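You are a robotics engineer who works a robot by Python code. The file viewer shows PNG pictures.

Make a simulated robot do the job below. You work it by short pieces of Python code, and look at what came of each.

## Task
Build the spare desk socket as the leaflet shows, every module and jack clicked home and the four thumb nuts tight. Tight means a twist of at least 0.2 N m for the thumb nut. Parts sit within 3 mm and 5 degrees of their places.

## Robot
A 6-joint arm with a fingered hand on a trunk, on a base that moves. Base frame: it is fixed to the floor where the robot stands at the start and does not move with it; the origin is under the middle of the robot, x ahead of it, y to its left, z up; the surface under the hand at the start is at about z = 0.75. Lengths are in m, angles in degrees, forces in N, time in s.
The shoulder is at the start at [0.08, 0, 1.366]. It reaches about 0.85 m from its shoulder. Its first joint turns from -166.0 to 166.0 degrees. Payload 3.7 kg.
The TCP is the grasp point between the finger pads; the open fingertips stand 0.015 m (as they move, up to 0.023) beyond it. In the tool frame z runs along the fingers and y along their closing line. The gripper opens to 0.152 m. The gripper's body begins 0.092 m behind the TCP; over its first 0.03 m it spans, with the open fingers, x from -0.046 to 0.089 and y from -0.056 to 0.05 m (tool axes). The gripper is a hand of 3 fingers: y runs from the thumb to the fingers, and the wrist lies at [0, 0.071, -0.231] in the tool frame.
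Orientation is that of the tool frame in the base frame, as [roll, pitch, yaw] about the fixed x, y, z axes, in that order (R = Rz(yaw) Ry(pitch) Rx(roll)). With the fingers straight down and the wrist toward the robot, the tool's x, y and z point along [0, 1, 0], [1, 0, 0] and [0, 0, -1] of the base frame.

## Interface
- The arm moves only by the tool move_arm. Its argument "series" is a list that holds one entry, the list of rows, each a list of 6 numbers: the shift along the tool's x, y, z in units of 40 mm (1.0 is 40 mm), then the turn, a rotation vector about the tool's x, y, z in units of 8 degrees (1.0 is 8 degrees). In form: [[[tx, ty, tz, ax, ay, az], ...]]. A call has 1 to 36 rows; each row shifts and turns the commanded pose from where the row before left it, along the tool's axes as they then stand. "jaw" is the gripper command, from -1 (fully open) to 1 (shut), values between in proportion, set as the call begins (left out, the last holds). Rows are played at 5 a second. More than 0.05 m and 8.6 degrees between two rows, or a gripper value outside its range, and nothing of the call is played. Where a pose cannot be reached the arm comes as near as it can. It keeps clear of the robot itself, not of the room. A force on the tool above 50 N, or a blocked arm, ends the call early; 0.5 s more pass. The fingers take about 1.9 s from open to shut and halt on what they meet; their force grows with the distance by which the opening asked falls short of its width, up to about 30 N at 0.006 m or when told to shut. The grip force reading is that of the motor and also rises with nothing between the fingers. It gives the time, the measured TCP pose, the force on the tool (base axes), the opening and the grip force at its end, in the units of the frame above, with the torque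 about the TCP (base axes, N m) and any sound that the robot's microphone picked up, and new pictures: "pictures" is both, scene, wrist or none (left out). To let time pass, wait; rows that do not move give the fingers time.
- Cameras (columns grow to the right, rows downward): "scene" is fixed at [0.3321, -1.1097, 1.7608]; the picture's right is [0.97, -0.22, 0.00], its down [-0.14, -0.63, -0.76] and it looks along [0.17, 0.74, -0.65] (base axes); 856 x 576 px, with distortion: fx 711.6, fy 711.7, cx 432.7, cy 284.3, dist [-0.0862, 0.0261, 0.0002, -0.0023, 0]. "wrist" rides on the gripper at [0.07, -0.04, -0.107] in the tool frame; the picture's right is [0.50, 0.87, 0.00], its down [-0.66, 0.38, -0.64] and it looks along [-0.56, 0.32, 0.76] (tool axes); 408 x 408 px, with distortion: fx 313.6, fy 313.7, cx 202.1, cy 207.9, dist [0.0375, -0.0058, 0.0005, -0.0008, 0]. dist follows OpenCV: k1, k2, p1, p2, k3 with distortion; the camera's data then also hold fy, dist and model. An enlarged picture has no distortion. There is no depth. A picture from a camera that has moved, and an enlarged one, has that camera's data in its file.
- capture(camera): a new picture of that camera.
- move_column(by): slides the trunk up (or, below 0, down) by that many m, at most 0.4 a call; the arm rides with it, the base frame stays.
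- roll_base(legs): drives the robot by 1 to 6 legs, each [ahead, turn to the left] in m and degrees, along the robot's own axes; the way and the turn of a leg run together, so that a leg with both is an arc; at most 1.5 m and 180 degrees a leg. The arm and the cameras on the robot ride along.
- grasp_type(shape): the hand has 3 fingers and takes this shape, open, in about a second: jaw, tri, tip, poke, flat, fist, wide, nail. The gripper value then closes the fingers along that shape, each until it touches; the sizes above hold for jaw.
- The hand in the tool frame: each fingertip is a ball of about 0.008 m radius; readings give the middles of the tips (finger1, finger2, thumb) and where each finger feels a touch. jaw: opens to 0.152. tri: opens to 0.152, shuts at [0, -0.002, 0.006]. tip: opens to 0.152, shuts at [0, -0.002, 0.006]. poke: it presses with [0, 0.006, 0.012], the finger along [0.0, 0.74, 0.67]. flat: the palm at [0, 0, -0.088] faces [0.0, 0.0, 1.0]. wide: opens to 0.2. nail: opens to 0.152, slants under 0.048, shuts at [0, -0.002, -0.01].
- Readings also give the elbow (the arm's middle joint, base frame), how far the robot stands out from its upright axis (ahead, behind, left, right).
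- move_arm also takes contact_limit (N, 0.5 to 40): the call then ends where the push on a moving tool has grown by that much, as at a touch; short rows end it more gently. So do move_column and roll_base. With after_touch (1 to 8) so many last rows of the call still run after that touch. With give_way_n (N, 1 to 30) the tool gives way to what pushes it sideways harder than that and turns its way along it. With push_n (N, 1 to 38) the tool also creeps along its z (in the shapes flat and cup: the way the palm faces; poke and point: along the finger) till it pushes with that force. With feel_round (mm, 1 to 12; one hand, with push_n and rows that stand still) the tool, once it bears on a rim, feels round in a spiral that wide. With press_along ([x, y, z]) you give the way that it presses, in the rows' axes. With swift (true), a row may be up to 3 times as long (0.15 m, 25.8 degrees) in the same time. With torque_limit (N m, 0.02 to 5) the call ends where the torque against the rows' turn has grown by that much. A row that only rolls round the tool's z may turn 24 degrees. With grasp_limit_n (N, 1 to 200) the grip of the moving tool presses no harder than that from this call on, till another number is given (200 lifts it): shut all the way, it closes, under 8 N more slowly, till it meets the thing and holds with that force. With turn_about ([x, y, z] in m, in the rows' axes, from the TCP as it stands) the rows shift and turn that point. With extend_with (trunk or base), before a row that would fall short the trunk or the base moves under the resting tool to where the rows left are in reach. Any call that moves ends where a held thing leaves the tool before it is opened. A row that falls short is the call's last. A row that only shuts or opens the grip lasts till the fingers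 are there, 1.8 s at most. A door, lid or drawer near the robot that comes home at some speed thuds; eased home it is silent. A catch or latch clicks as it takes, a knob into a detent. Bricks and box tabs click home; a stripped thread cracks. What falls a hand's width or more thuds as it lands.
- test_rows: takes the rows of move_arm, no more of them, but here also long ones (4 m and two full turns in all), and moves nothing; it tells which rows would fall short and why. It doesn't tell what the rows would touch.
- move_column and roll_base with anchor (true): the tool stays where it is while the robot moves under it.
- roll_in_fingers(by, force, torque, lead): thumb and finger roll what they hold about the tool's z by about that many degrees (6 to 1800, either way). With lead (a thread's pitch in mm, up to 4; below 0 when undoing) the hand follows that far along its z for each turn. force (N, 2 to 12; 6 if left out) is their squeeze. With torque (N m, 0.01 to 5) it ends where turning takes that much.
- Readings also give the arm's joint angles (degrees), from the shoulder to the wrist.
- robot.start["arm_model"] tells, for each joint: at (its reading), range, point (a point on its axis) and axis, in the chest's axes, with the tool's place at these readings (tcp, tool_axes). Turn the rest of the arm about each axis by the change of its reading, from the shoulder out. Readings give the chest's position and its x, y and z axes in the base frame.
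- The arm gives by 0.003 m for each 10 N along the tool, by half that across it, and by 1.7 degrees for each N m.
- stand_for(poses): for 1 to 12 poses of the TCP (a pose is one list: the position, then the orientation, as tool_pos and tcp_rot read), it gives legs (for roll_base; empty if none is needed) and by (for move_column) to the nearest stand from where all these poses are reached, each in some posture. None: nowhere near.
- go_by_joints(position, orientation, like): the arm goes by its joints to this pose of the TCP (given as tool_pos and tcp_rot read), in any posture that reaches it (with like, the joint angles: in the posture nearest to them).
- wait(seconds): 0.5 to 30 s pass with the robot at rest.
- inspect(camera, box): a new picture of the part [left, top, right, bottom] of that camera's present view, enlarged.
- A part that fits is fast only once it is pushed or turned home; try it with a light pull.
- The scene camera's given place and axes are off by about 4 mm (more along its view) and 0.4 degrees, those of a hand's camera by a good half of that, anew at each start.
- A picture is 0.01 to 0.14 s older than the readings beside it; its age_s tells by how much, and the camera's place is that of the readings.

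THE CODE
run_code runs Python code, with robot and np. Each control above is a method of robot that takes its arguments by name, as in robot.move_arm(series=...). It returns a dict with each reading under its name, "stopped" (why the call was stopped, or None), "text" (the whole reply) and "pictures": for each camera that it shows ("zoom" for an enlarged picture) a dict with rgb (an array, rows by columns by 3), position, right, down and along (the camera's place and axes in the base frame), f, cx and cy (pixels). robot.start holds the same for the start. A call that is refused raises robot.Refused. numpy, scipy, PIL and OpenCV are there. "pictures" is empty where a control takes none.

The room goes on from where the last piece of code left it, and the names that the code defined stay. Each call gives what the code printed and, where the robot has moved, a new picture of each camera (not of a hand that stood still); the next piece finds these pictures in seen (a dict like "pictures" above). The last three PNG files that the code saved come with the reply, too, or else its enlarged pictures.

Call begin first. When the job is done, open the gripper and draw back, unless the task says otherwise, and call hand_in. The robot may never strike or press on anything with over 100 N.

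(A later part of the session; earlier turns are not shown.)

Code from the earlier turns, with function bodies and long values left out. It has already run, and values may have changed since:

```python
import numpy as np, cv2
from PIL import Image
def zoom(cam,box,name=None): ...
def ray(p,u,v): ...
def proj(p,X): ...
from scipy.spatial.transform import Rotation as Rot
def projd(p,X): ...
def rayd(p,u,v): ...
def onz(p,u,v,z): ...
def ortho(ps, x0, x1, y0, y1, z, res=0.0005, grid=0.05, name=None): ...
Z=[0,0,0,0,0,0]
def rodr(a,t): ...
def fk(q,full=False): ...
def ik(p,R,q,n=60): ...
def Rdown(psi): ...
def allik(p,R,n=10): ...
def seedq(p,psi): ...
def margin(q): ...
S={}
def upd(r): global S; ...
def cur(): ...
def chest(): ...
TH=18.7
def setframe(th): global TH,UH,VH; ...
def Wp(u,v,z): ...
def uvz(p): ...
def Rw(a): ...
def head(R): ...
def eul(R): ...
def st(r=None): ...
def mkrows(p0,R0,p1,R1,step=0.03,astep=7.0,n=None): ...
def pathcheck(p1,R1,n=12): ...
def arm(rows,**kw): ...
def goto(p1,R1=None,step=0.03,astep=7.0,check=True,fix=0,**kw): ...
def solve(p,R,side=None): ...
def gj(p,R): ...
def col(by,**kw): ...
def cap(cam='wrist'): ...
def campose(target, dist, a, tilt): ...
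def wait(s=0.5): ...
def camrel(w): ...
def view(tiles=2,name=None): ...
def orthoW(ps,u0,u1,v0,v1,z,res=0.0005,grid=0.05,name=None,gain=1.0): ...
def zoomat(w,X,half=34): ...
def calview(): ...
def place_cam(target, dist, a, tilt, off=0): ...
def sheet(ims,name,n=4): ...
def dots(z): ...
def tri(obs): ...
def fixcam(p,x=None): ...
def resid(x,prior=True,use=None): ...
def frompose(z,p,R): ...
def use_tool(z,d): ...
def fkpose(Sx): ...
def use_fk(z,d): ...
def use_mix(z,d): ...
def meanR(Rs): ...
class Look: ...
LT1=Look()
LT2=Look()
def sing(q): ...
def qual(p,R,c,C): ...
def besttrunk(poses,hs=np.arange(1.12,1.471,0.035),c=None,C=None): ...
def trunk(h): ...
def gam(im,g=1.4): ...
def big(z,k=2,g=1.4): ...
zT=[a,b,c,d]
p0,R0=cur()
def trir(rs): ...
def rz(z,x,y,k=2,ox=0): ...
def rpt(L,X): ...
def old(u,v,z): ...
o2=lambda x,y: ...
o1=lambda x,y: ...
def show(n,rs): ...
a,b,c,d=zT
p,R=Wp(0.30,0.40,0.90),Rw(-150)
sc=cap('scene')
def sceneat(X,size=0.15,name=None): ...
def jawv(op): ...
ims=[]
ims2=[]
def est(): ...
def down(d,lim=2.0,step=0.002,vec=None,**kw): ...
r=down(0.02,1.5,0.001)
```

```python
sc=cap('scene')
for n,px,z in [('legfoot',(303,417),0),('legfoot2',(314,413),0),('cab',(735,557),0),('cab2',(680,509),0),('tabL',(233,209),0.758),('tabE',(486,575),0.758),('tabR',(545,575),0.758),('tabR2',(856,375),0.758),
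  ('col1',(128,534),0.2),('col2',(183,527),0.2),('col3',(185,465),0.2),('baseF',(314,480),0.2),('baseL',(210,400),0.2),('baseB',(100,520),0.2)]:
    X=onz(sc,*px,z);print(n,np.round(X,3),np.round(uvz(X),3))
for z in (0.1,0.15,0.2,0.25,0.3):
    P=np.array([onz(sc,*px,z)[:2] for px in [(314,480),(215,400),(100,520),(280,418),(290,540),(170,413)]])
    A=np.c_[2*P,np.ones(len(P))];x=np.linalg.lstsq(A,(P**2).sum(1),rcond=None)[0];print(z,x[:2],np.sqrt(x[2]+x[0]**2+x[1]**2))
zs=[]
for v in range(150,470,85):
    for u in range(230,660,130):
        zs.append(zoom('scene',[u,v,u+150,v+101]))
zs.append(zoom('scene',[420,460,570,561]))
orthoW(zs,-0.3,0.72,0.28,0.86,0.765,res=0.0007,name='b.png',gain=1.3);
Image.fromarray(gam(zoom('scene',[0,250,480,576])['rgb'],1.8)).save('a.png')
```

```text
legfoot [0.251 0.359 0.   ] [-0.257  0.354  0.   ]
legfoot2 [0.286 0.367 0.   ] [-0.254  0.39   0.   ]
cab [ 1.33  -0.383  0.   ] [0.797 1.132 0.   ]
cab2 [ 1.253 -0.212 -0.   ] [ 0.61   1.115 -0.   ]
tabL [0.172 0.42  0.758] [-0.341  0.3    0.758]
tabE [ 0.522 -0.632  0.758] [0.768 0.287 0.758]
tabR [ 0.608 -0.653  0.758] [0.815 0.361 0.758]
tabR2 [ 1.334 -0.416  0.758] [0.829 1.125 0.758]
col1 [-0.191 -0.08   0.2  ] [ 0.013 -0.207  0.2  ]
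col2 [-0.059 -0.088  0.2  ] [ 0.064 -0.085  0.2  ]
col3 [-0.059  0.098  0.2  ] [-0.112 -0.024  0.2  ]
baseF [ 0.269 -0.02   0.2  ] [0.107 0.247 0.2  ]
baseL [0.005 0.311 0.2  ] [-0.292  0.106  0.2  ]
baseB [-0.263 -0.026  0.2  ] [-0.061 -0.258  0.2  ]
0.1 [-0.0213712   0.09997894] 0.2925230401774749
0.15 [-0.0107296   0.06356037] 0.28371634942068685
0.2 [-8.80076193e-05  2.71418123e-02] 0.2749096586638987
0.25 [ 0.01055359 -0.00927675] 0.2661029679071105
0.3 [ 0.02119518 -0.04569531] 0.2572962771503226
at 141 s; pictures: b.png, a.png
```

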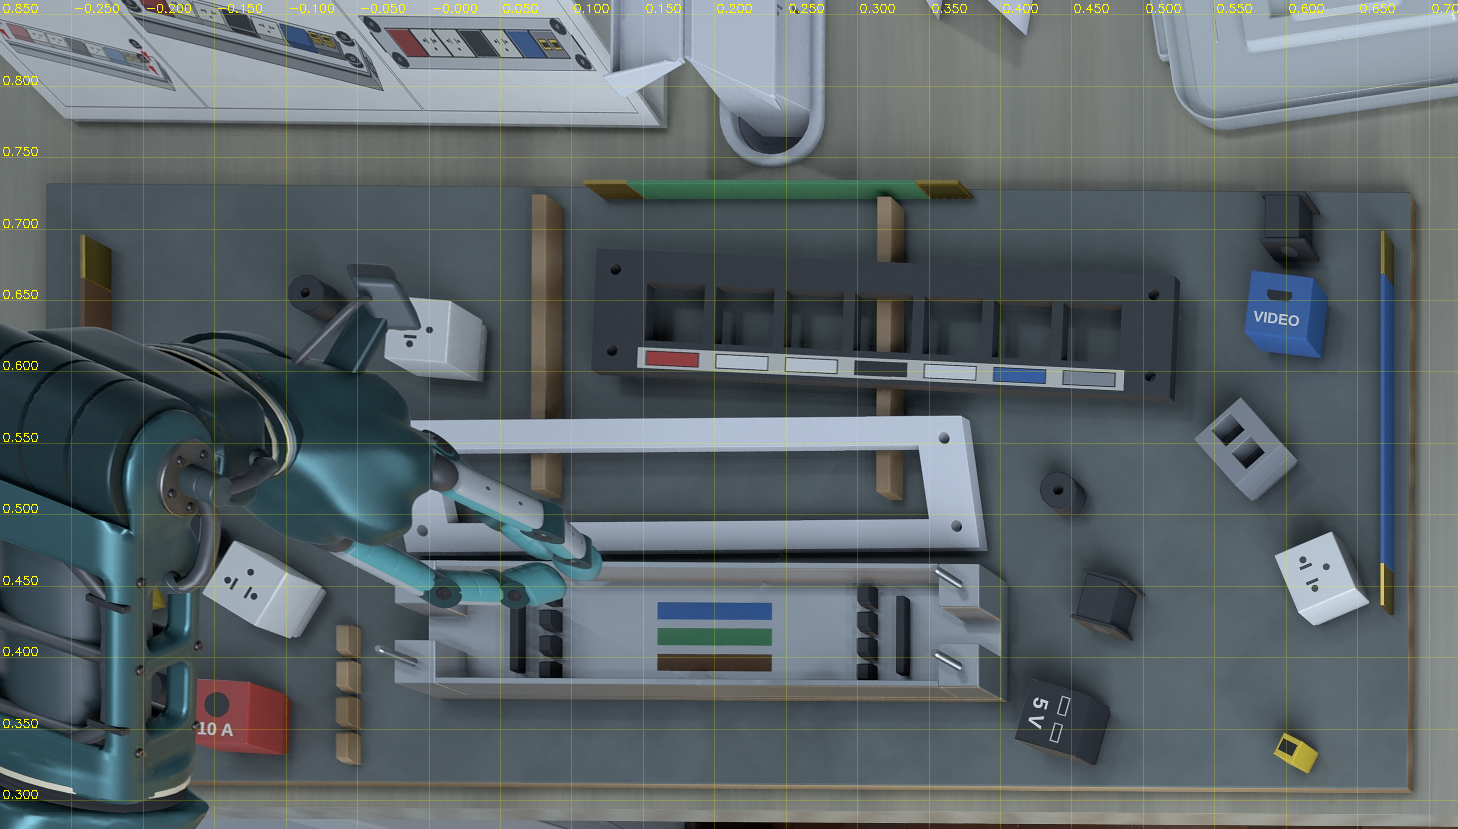

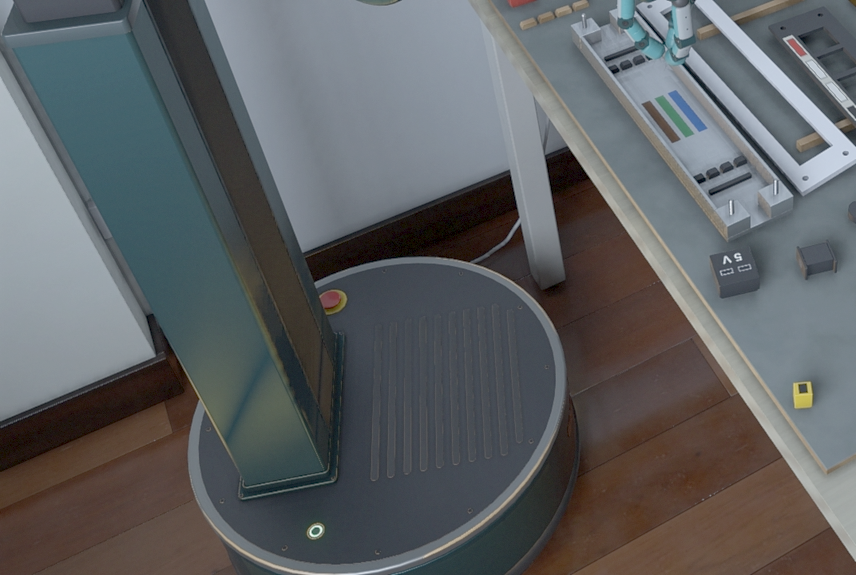

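```python
def basepose():
    x,y,h=S['robot x, y, heading'];c=np.array(S['chest position'])
    return uvz(np.array([c[0],c[1],0]))[:2],h-TH   # heading: 0 faces +v, positive to the left
def dirv(h): return np.array([-np.sin(np.radians(h)),np.cos(np.radians(h))])
def wrap(a): return (a+180)%360-180
def baseok(b,h):
    f=dirv(h);l=dirv(h+90)
    vmax=max((b+f*x+l*y)[1] for x in(-0.19,-0.05) for y in(-0.1,0.1))
    return vmax<0.25 and np.linalg.norm(b-[-0.257,0.36])>0.33 and np.linalg.norm(b-[0.73,0.36])>0.33 and b[0]>-0.06
def chest_at(su,sv,h,hd=0):
    b=np.array([su,sv])-0.08*dirv(hd);a=np.radians(TH+hd)
    return Wp(b[0],b[1],h),np.array([[np.cos(a),-np.sin(a),0],[np.sin(a),np.cos(a),0],[0,0,1]])
def standq(su,sv,poses,hd=0):
    c,C=chest_at(su,sv,0,hd);return besttrunk(poses,c=c,C=C)
def drive(su,sv,hd=0):
    b0,h0=basepose();b1=np.array([su,sv])-0.08*dirv(hd);d=b1-b0;L=np.linalg.norm(d)
    h=np.degrees(np.arctan2(-d[0],d[1]))
    if h>25 or h<-155: h=wrap(h+180);L=-L     # never swing the arm toward the wall on the left
    for t in np.linspace(0,1,8):
        assert baseok(b0,h0+t*wrap(h-h0)) and baseok(b0+t*d,h) and baseok(b1,h+t*wrap(hd-h)),('base path',t)
    assert cur()[0][2]>0.86
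    legs=[[0,float(wrap(h-h0))],[float(L),0],[0,float(wrap(hd-h))]]
    legs=[l for l in legs if abs(l[0])>0.002 or abs(l[1])>1]
    r=upd(robot.roll_base(legs=legs));b,h=basepose()
    print('legs',np.round(legs,3).tolist(),'shoulder',np.round(b+0.08*dirv(h),3),'hd %.1f'%h,r['stopped']);return r
poses=[(Wp(0.245,0.722,0.78),Rw(180)),(Wp(0.245,0.722,0.88),Rw(180))]
poses2=[(Wp(0.2,0.405,0.78),Rw(180)),(Wp(0.2,0.405,0.88),Rw(180))]
poses3=[(Wp(0.665,0.56,0.78),Rw(90)),(Wp(0.665,0.56,0.88),Rw(90))]
for su,sv in [(0.42,0.22),(0.45,0.22),(0.45,0.25)]:
    print(su,sv);print(standq(su,sv,poses));print(standq(su,sv,poses2));print(standq(su,sv,poses3))
```

```text
0.42 0.22
(np.float64(1.3649999999999995), [5.0, 7.0, 8.0, 9.0, 11.0, 12.0, 14.0, 16.0, 2.0, -1.0, -1.0])
(np.float64(1.4699999999999993), [-1.0, -1.0, -1.0, -1.0, -1.0, 6.0, 13.0, 20.0, 27.0, 33.0, 39.0])
(np.float64(1.4349999999999994), [-1.0, -1.0, -1.0, 2.0, 7.0, 13.0, 19.0, 24.0, 30.0, 36.0, 19.0])
0.45 0.22
(np.float64(1.3649999999999995), [8.0, 9.0, 11.0, 12.0, 14.0, 16.0, 18.0, 20.0, -1.0, -1.0, -1.0])
(np.float64(1.4699999999999993), [-1.0, -1.0, -1.0, -1.0, -1.0, 6.0, 12.0, 19.0, 25.0, 31.0, 37.0])
(np.float64(1.4349999999999994), [-1.0, -1.0, -1.0, -1.0, 5.0, 10.0, 16.0, 21.0, 27.0, 33.0, 26.0])
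0.45 0.25
(np.float64(1.3649999999999995), [7.0, 9.0, 11.0, 12.0, 14.0, 16.0, 18.0, 20.0, 20.0, -1.0, -1.0])
(np.float64(1.4699999999999993), [-1.0, -1.0, -1.0, -1.0, -1.0, 3.0, 9.0, 15.0, 22.0, 28.0, 34.0])
(np.float64(1.4699999999999993), [-1.0, -1.0, -1.0, -1.0, 3.0, 9.0, 15.0, 21.0, 27.0, 33.0, 36.0])
at 141 s; pictures: none, as the robot has not moved
```

```python
arm([Z],jaw=-1)
goto(Wp(0.14,0.46,0.93),Rw(-170));st()
drive(0.45,0.23,0);st();print(S['text'])
```

```text
t 144.9 uvz [0.1402 0.4627 0.9282] head -169.7 tilt 0.1 F [0.6, 0.1, -0.2] T [0.01, 0.01, 0.01] open 0.1515 gf 0.1 q [2.7, 12.1, 0.0, 112.3, 19.9, -89.1, 154.2] ch 1.367 
legs [[0.0, -52.392], [0.474, 0.0], [0.0, 71.442]] shoulder [0.444 0.223] hd -0.2 None
t 153.1 uvz [0.4264 0.6255 0.9282] head -150.6 tilt 0.1 F [0.2, -0.1, -0.2] T [0.0, 0.01, -0.02] open 0.1515 gf 0.1 q [2.7, 11.9, 0.0, 112.3, 20.0, -89.0, 154.0] ch 1.367 
clock: 153.1
tool_pos: [0.7304, -0.1989, 0.9282]
tcp_rot: [179.9, 0.1, -41.6]
ft_force: [0.2, -0.1, -0.2]
ft_torque: [0.0, 0.01, -0.02]
opening: 0.1515
grip_force: 0.1
shape: jaw
fingertips: [[0.0728, 0.0427, 0.0049], [-0.0732, 0.0412, 0.005], [-0.0002, -0.0839, 0.006]]
joint angles: [2.7, 11.9, 0.0, 112.3, 20.0, -89.0, 154.0]
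elbow: [0.4596, -0.3199, 1.0414]
trunk travel left (down, up): [-0.727, 0.113]
robot x, y, heading: [0.2831, -0.373, 18.9]
stands out: [0.579, 0.268, 0.304, 0.304]
chest position: [0.2805, -0.3728, 1.3667]
chest axes: [[0.9454, 0.3258, 0.0], [-0.3258, 0.9454, 0.0], [0.0, 0.0, 1.0]]
at 153 s; pictures: scene, wrist
```

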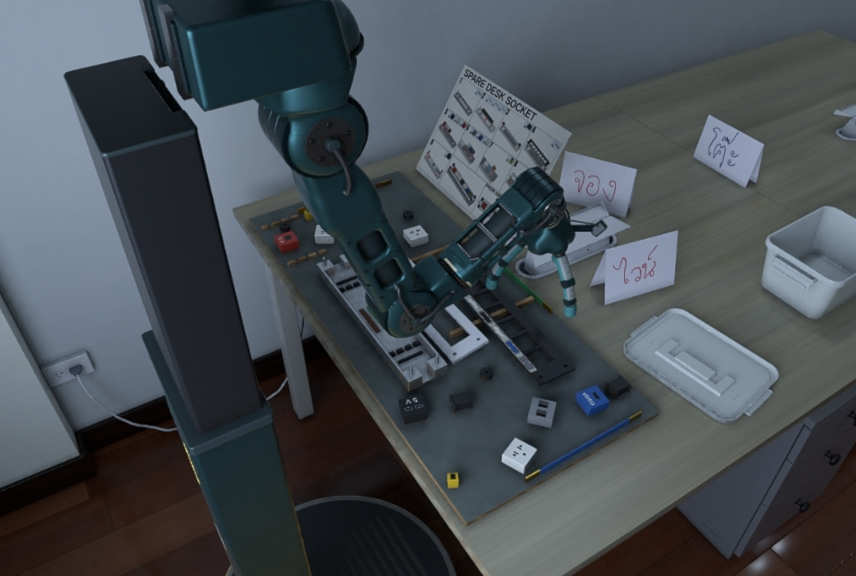

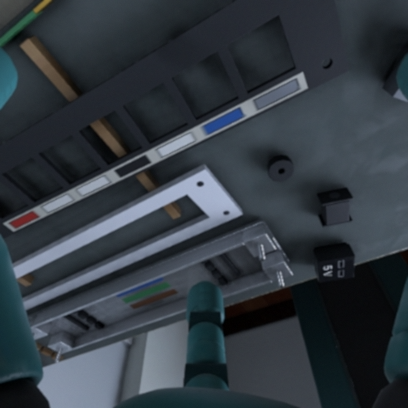

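```python
col(0.09);st()
goto(Wp(0.45,0.62,1.02),Rw(-140));st()
print(solve(Wp(0.45,0.62,1.02),Rw(140)))
gj(Wp(0.45,0.62,1.02),Rw(140));st()
```

```text
t 154.8 uvz [0.4277 0.626  1.0172] head -150.7 tilt 0.1 F [-0.1, 0.5, 0.3] T [-0.05, 0.0, -0.01] open 0.1515 gf 0.0 q [2.7, 12.0, 0.0, 112.3, 20.0, -89.1, 154.1] ch 1.457 
t 155.7 uvz [0.4488 0.6217 1.0208] head -140.0 tilt 0.0 F [-0.3, -0.5, 0.9] T [0.01, 0.01, -0.02] open 0.1515 gf 0.1 q [8.2, 12.9, 0.0, 111.7, 28.8, -94.8, 141.9] ch 1.457 
(np.float64(20.902387111875143), array([  -6.95132752,   12.51479457,    0.        ,  111.98236423,
        -28.03109984,  -94.09761289, -142.92650673]))
t 161.6 uvz [0.4507 0.6205 1.0202] head 139.9 tilt 0.1 F [0.1, 0.2, 0.2] T [0.03, 0.02, 0.01] open 0.1516 gf 0.1 q [-6.7, 12.7, 0.0, 111.9, -27.9, -94.3, -143.1] ch 1.457
at 162 s; pictures: scene, wrist
```

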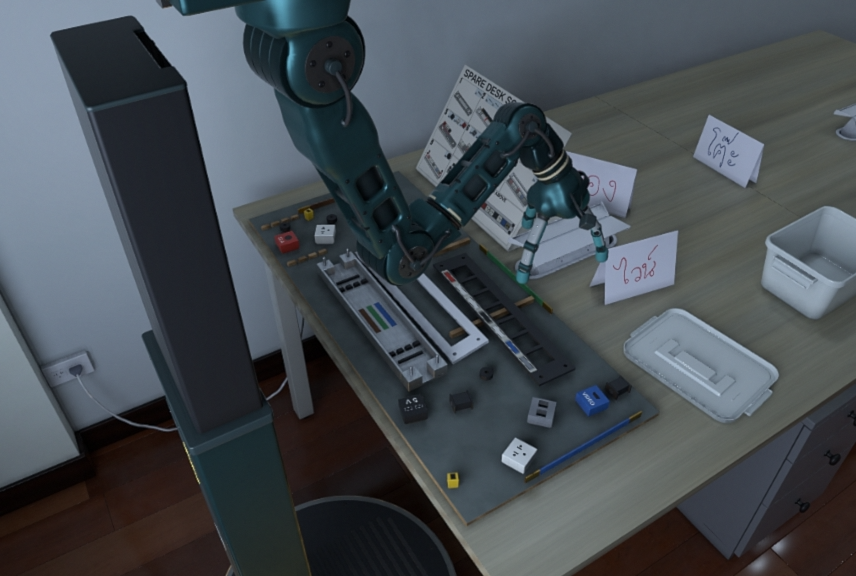

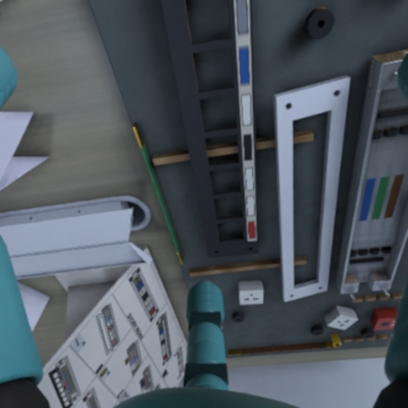

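```python
TC=np.array([0.1997,0.4048]);ZF=0.7695;ZM=0.7653
goto(Wp(0.25,0.46,0.97),Rw(170));goto(Wp(0.22,0.42,0.88),Rw(180));st()
L=Look();o=L.ortho(0.05,0.35,0.36,0.45,ZF,0.0002,'a.png')
def marks(L):
    o=orthoW([L.w]+L.zs,0.14,0.26,0.37,0.44,ZF,0.0002,0)
    hsv=cv2.cvtColor(o,cv2.COLOR_RGB2HSV).astype(int)
    for n,m in [('blue',(hsv[...,1]>120)&(abs(hsv[...,0]-110)<12)),('green',(hsv[...,1]>70)&(abs(hsv[...,0]-75)<14)),('brown',(hsv[...,1]>50)&((hsv[...,0]<20)|(hsv[...,0]>170)))]:
        k,lab,stt,cen=cv2.connectedComponentsWithStats(m.astype(np.uint8))
        if k<2:continue
        i=1+np.argmax(stt[1:,4]);print(n,np.round([0.14+cen[i][0]*0.0002,0.44-cen[i][1]*0.0002],4),stt[i,2:4]*0.2)
marks(L);marks(LT1);marks(LT2)
```

```text
t 165.1 uvz [0.2209 0.4196 0.88  ] head 179.8 tilt 0.4 F [-0.2, -0.1, 0.4] T [0.01, 0.02, 0.02] open 0.1516 gf 0.1 q [-60.9, -7.3, 0.0, 104.7, -34.9, -77.7, -117.4] ch 1.457 
blue [0.2008 0.4236] [79.6 12. ]
green [0.2008 0.4057] [79.6 12. ]
brown [0.2009 0.3877] [79.4 11.8]
blue [0.2001 0.423 ] [80.2 12. ]
green [0.2001 0.405 ] [80.4 12.2]
brown [0.2001 0.387 ] [80.  11.8]
blue [0.2002 0.4224] [79.4 11.8]
green [0.2001 0.4044] [79.6 12. ]
brown [0.2004 0.3865] [79.2 11.6]
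at 166 s; pictures: scene, wrist, a.png
```

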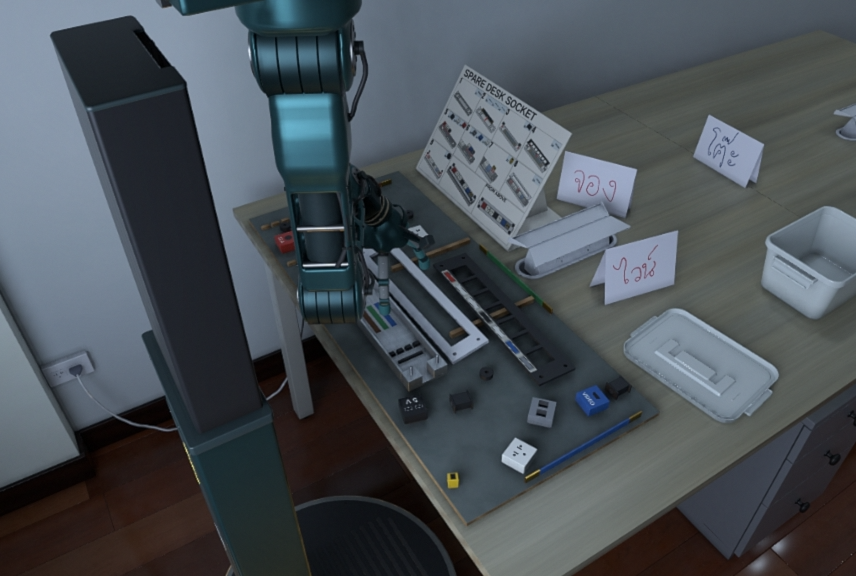

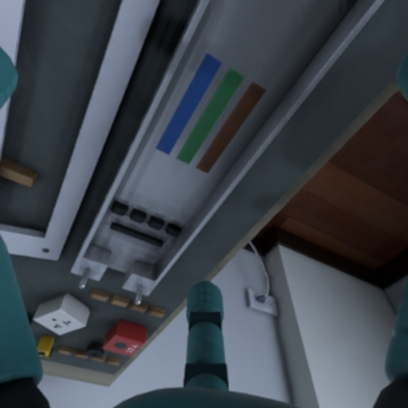

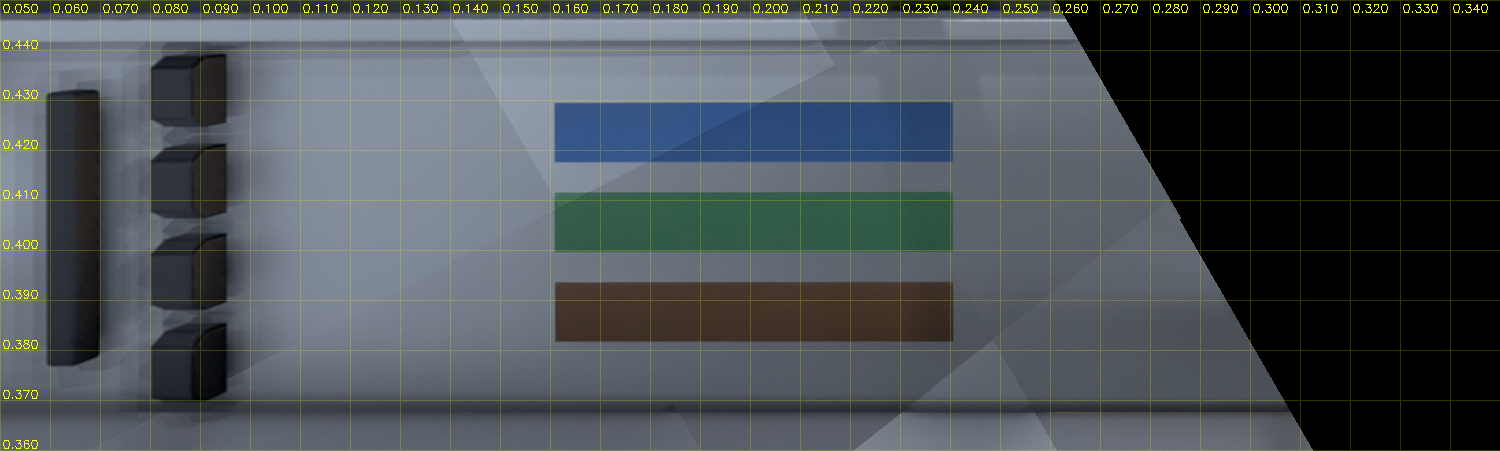

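```python
goto(Wp(0.27,0.50,0.97),Rw(170))
p,R=place_cam(Wp(0.25,0.72,0.775),0.32,165,30,5);print(uvz(p),pathcheck(p,R),besttrunk([cur(),(p,R)]))
goto(p,R);st()
LG1=Look();LG1.ortho(0.10,0.40,0.69,0.75,0.779,0.0002,'a.png');print(uvz(LG1.w['position']))
```

```text
[0.26054213 0.72391194 0.96086719] (np.float64(26.024310394423964), array([ -37.73680587,   43.41971788,    0.        ,   34.25275975,
        -62.12798569,  -68.80691035, -117.8360514 ]), 1) (np.float64(1.4349999999999994), [-1.0, -1.0, -1.0, -1.0, -1.0, -1.0, 0.0, 7.0, 14.0, 21.0, 9.0])
t 169.4 uvz [0.2607 0.7255 0.9595] head 168.5 tilt 30.2 F [-1.9, 0.3, 0.6] T [0.0, -0.03, -0.01] open 0.1516 gf 0.0 q [-37.6, 44.4, 0.0, 31.8, -62.7, -68.2, -116.7] ch 1.457 
[0.27118689 0.73123376 1.08939178]
at 170 s; pictures: scene, wrist, a.png
```

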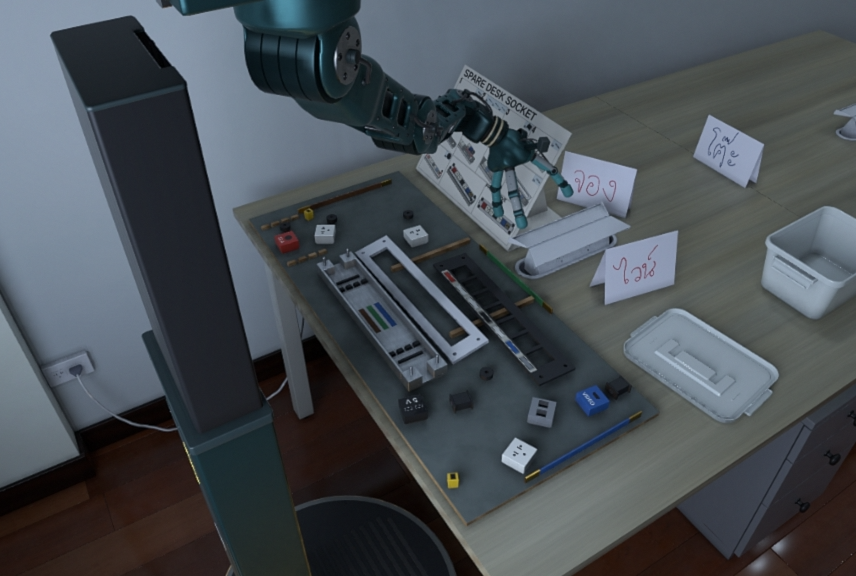

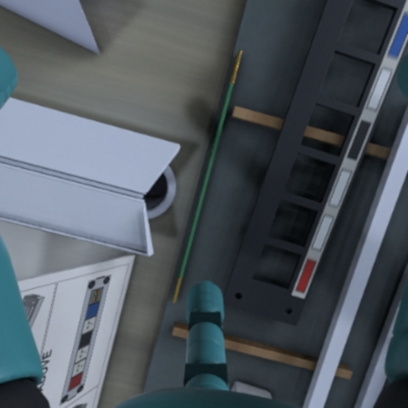

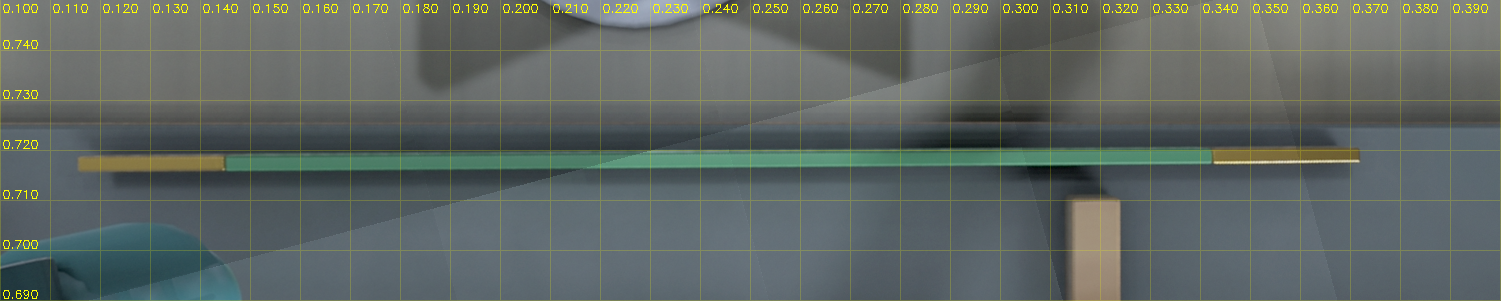

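```python
goto(Wp(0.33,0.62,0.96),Rw(150))
p,R=place_cam(Wp(0.25,0.73,0.79),0.30,100,0,5);print(uvz(p),pathcheck(p,R))
goto(p,R);st()
LG2=Look()
a=LG2.at(Wp(0.36,0.719,0.775),0.06);b=LG2.at(Wp(0.13,0.717,0.775),0.06)
sheet([big({'rgb':LG1.raw['rgb']}),big({'rgb':LG2.raw['rgb']}),big(a),big(b)],'a.png',2)
```

```text
[0.30931412 0.66074802 0.92897018] (np.float64(12.910376439342727), array([ -25.8231963 ,   31.46237041,    0.        ,   61.21520152,
        -39.24454154, -102.08962356,  -79.54464802]), 1)
t 173.9 uvz [0.31   0.6599 0.9298] head 100.0 tilt 0.2 F [-0.2, 0.1, 0.9] T [0.03, -0.02, -0.01] open 0.1516 gf 0.0 q [-26.1, 31.3, 0.0, 61.0, -39.5, -102.1, -79.1] ch 1.455
at 174 s; pictures: scene, wrist, a.png
```

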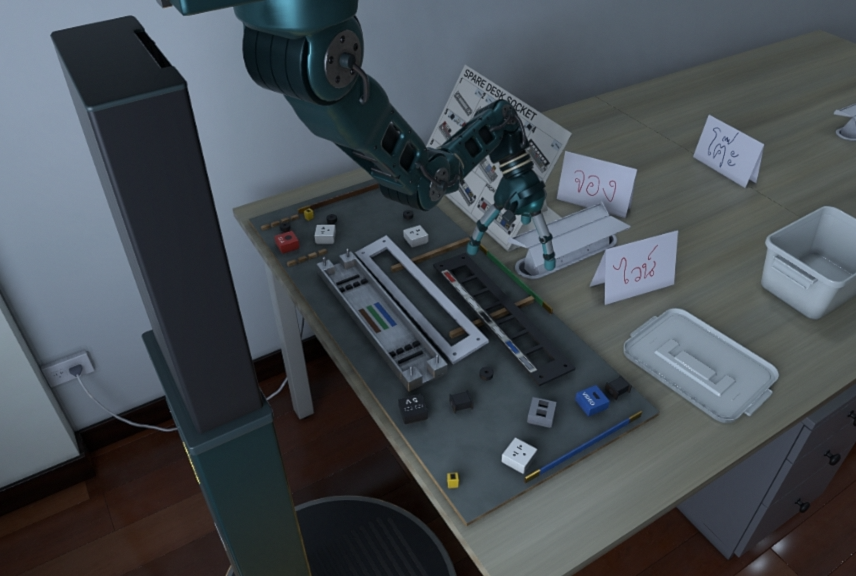

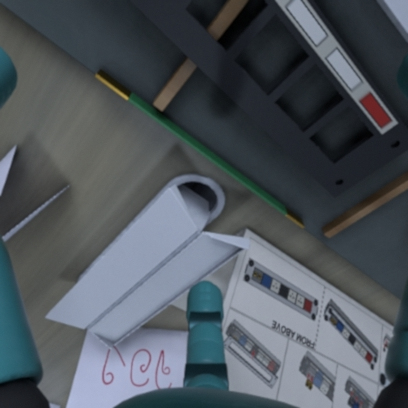

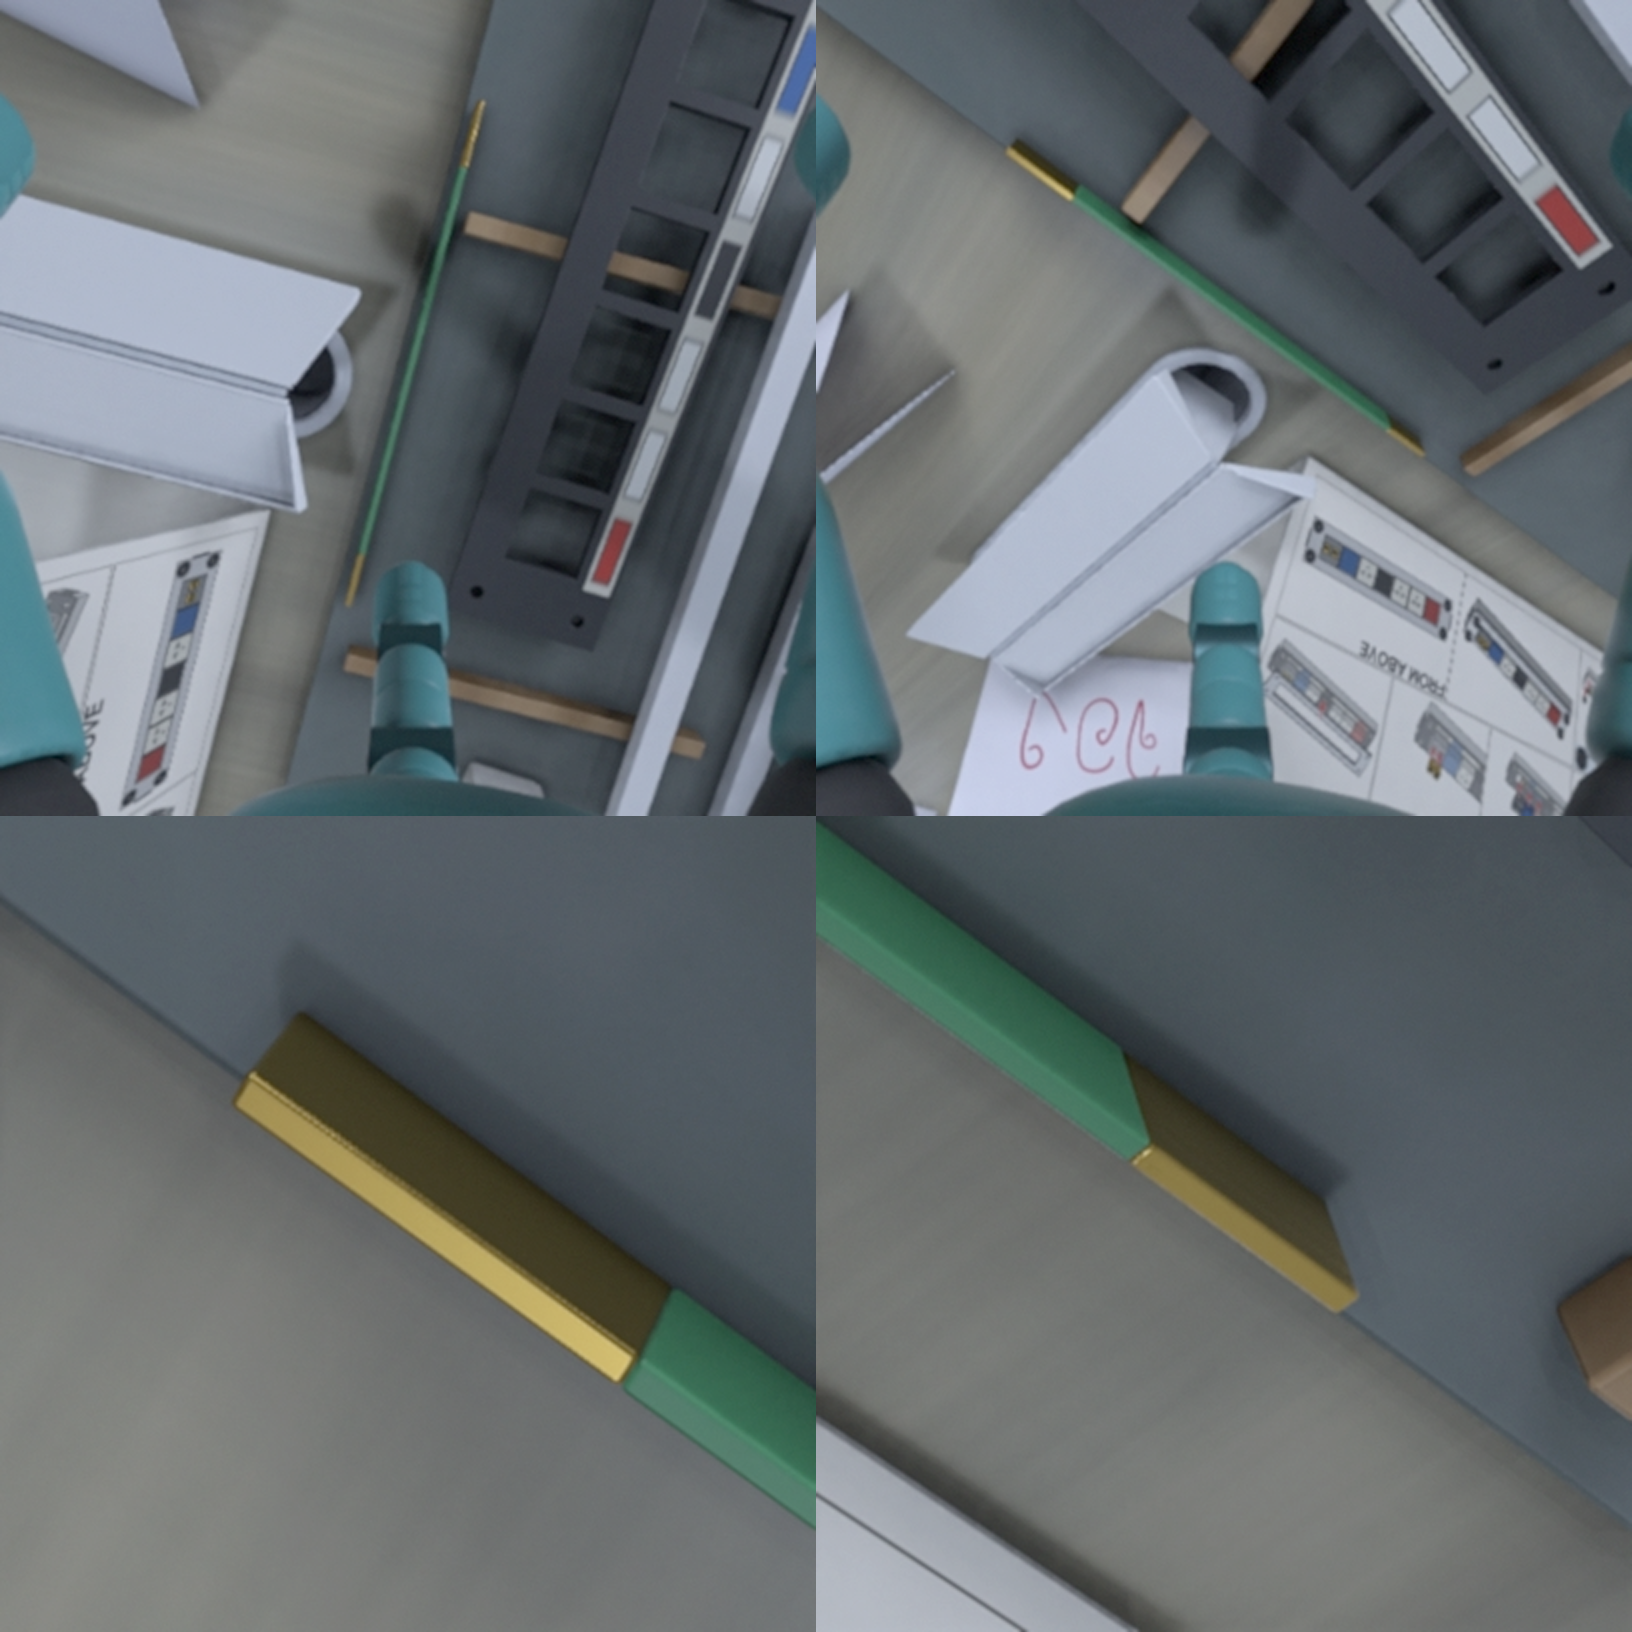

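```python
g1=lambda x,y:rpt(LG1,Wp(0.10+x*0.0002,0.75-y*0.0002,0.779))
A=show('bar R top',[g1(1359,155),rz(a,243,1089-816)])
B=show('bar L top',[g1(79,164),rz(b,1350,1303-816,2,816)])
def onv(r,v): o,d=r;return o+d*(v-o@VH)/(d@VH)
print('R top near',uvz(onv(rz(a,253,1073-816),uvz(A)[1]-0.0015)),'R bottom',uvz(onv(rz(a,302,1012-816),uvz(A)[1]-0.0015)))
print('L top near',uvz(onv(rz(b,1359,1294-816,2,816),uvz(B)[1]-0.0015)),'L bottom',uvz(onv(rz(b,1326,1198-816,2,816),uvz(B)[1]-0.0015)))
w1=lambda x,y:rz(LG1.w,x,y);w2=lambda x,y:rz(LG2.w,x,y,2,816)
show('flapR',[w1(360,292),w2(1166,372)])
show('flapL',[w1(304,511),w2(1316,497)])
show('ridge',[w1(288,393),w2(1220,460)])
show('leaflet corner',[w1(268,510),w2(1310,460)])
show('card',[w1(201,108),w2(955,372)])
show('hole LF',[w1(477,592),w2(1496,364)])
show('hole LN',[w1(577,622),w2(1606,288)])
show('batten end',[w1(467,222),w2(1131,215)])
```

```text
bar R top [0.373  0.7187 0.7745] [0.28 0.28]
bar L top [0.1128 0.7166 0.774 ] [0.62 0.62]
R top near [0.37275614 0.71718881 0.77442046] R bottom [0.37280586 0.71718881 0.76106017]
L top near [0.11224682 0.71507448 0.77382673] L bottom [0.11176998 0.71507448 0.75977416]
flapR [0.2723 0.7487 0.8021] [2.28 2.28]
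flapL [0.1747 0.7489 0.8207] [0.32 0.32]
ridge [0.2217 0.7689 0.8098] [1.27 1.27]
leaflet corner [0.1467 0.772  0.7565] [1.05 1.05]
card [0.3401 0.8503 0.7551] [0.23 0.23]
hole LF [0.1393 0.653  0.7779] [0.65 0.65]
hole LN [0.137  0.597  0.7775] [0.35 0.35]
batten end [0.3203 0.7098 0.7709] [0.17 0.17]
at 174 s; pictures: none, as the robot has not moved
```

```python
fl2=LG2.at(Wp(0.272,0.749,0.802),0.04)
goto(Wp(0.33,0.64,0.93),Rw(150))
trunk(1.37)
arm([Z]*2,jaw=jawv(0.022))
goto(Wp(0.30,0.70,0.88),Rw(180.4))
goto(Wp(0.29,0.7148,0.85),Rw(180.4));st()
LG3=Look()
fl3=LG3.at(Wp(0.272,0.749,0.802),0.04)
def mark(z,Xs,k=2,g=1.4):
    im=big(z,k,g).copy()
    for X in Xs:
        u,v=(projd(z,X)+0.5)*k-0.5;cv2.drawMarker(im,(int(round(u)),int(round(v))),(255,0,0),cv2.MARKER_CROSS,14,1)
    return im
X=Wp(0.2723,0.7487,0.8021)
sheet([mark(fl2,[X]),mark(fl3,[X]),mark(LG3.w,[X,A,B])],'a.png',3)
```

```text
t 183.3 uvz [0.2897 0.7169 0.8492] head -179.4 tilt 0.3 F [0.5, -0.4, 0.4] T [-0.04, -0.02, -0.01] open 0.0219 gf 0.1 q [-20.3, 26.8, 0.0, 69.5, -14.7, -58.8, -157.2] ch 1.375
at 184 s; pictures: scene, wrist
```

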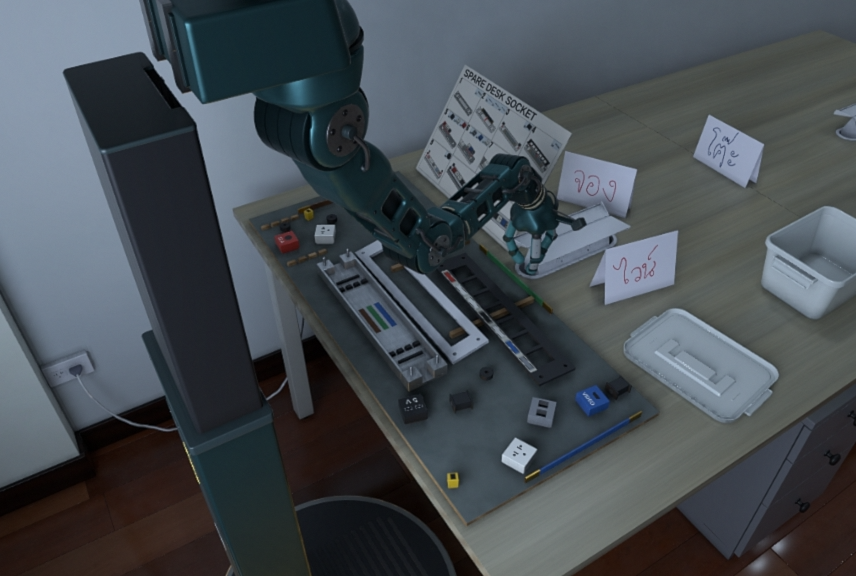

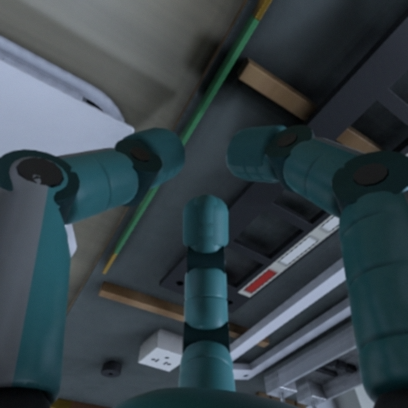

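View /workdir/runs/start0/a.png

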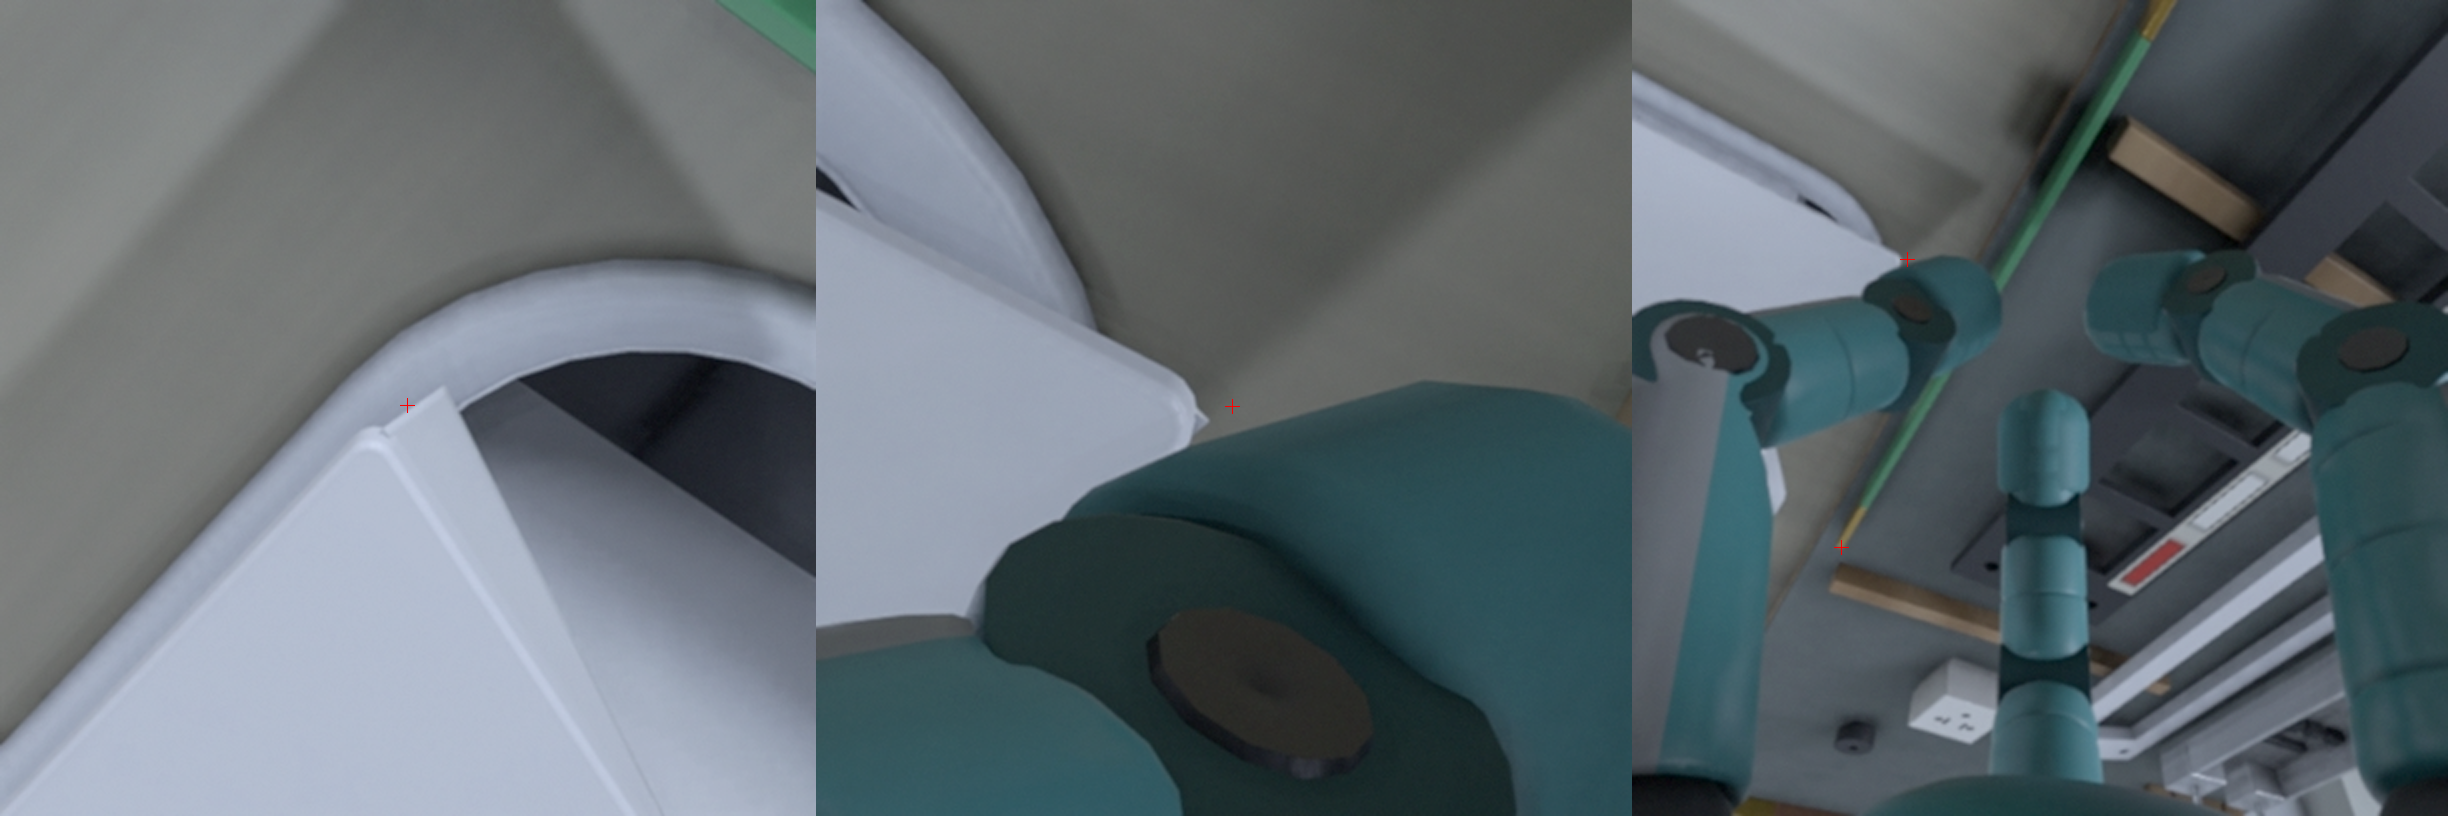

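```python
Xf=show('flap corner',[rz(fl2,372,428),rz(fl3,1190,388,2,816)])
def settle(p1,R1,tol=0.0005,atol=0.2,n=4,**kw):
    for k in range(n):
        L=Look();e=p1-L.p;ea=np.degrees(Rot.from_matrix(R1@L.R.T).as_rotvec())
        if np.linalg.norm(e)<tol and np.linalg.norm(ea)<atol: break
        if k==n-1:break
        arm(mkrows(L.p,L.R,p1,R1,0.01,4)+[Z],**kw)
    print('settle',k,'err uvz mm',np.round(uvz(e)*1000,1),'rot',np.round(uvz(ea),2))
    return L
gu=max(0.289,uvz(Xf)[0]+0.016);print(gu)
vb=0.7169+(gu-0.1128)/0.26*0.0020
RG=Rw(180.45)
if gu<0.293:
    L=settle(Wp(gu,vb-0.0032,0.85),RG)
    down(0.05,2.0,0.004);st()
    L=settle(Wp(gu,vb-0.0032,0.80),RG,contact_limit=2);st()
    sheet([mark(L.w,[Xf,Wp(gu,vb,0.7743)]),mark(L.at(Wp(gu,vb,0.7743),0.06),[Wp(gu,vb,0.7743),Wp(gu+0.02,vb,0.7743),Wp(gu-0.02,vb,0.7743)])],'a.png',2)
    sceneat(Wp(gu,vb,0.8),0.12,'b.png')
```

```text
flap corner [0.2737 0.7508 0.8045] [0.25 0.25]
0.28968503936420176
settle 3 err uvz mm [-0.1 -0.  -1.1] rot [-0.1  -0.17  0.05]
t 190.9 uvz [0.2904 0.7151 0.8009] head -179.7 tilt 0.1 F [-0.3, -0.3, 0.2] T [0.03, 0.01, 0.0] open 0.0219 gf 0.0 q [-20.2, 27.4, 0.0, 58.0, -16.7, -48.3, -153.3] ch 1.375 
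settle 3 err uvz mm [-0.6  0.2 -0.6] rot [0.13 0.22 0.09]
t 194.7 uvz [0.2901 0.7139 0.8009] head -179.7 tilt 0.4 F [0.04, 0.02, 0.11] T [0.02, 0.01, 0.0] open 0.0219 gf 0.1 q [-20.3, 27.9, 0.0, 57.1, -17.2, -48.2, -153.0] ch 1.375
at 195 s; pictures: scene, wrist, a.png, b.png
```

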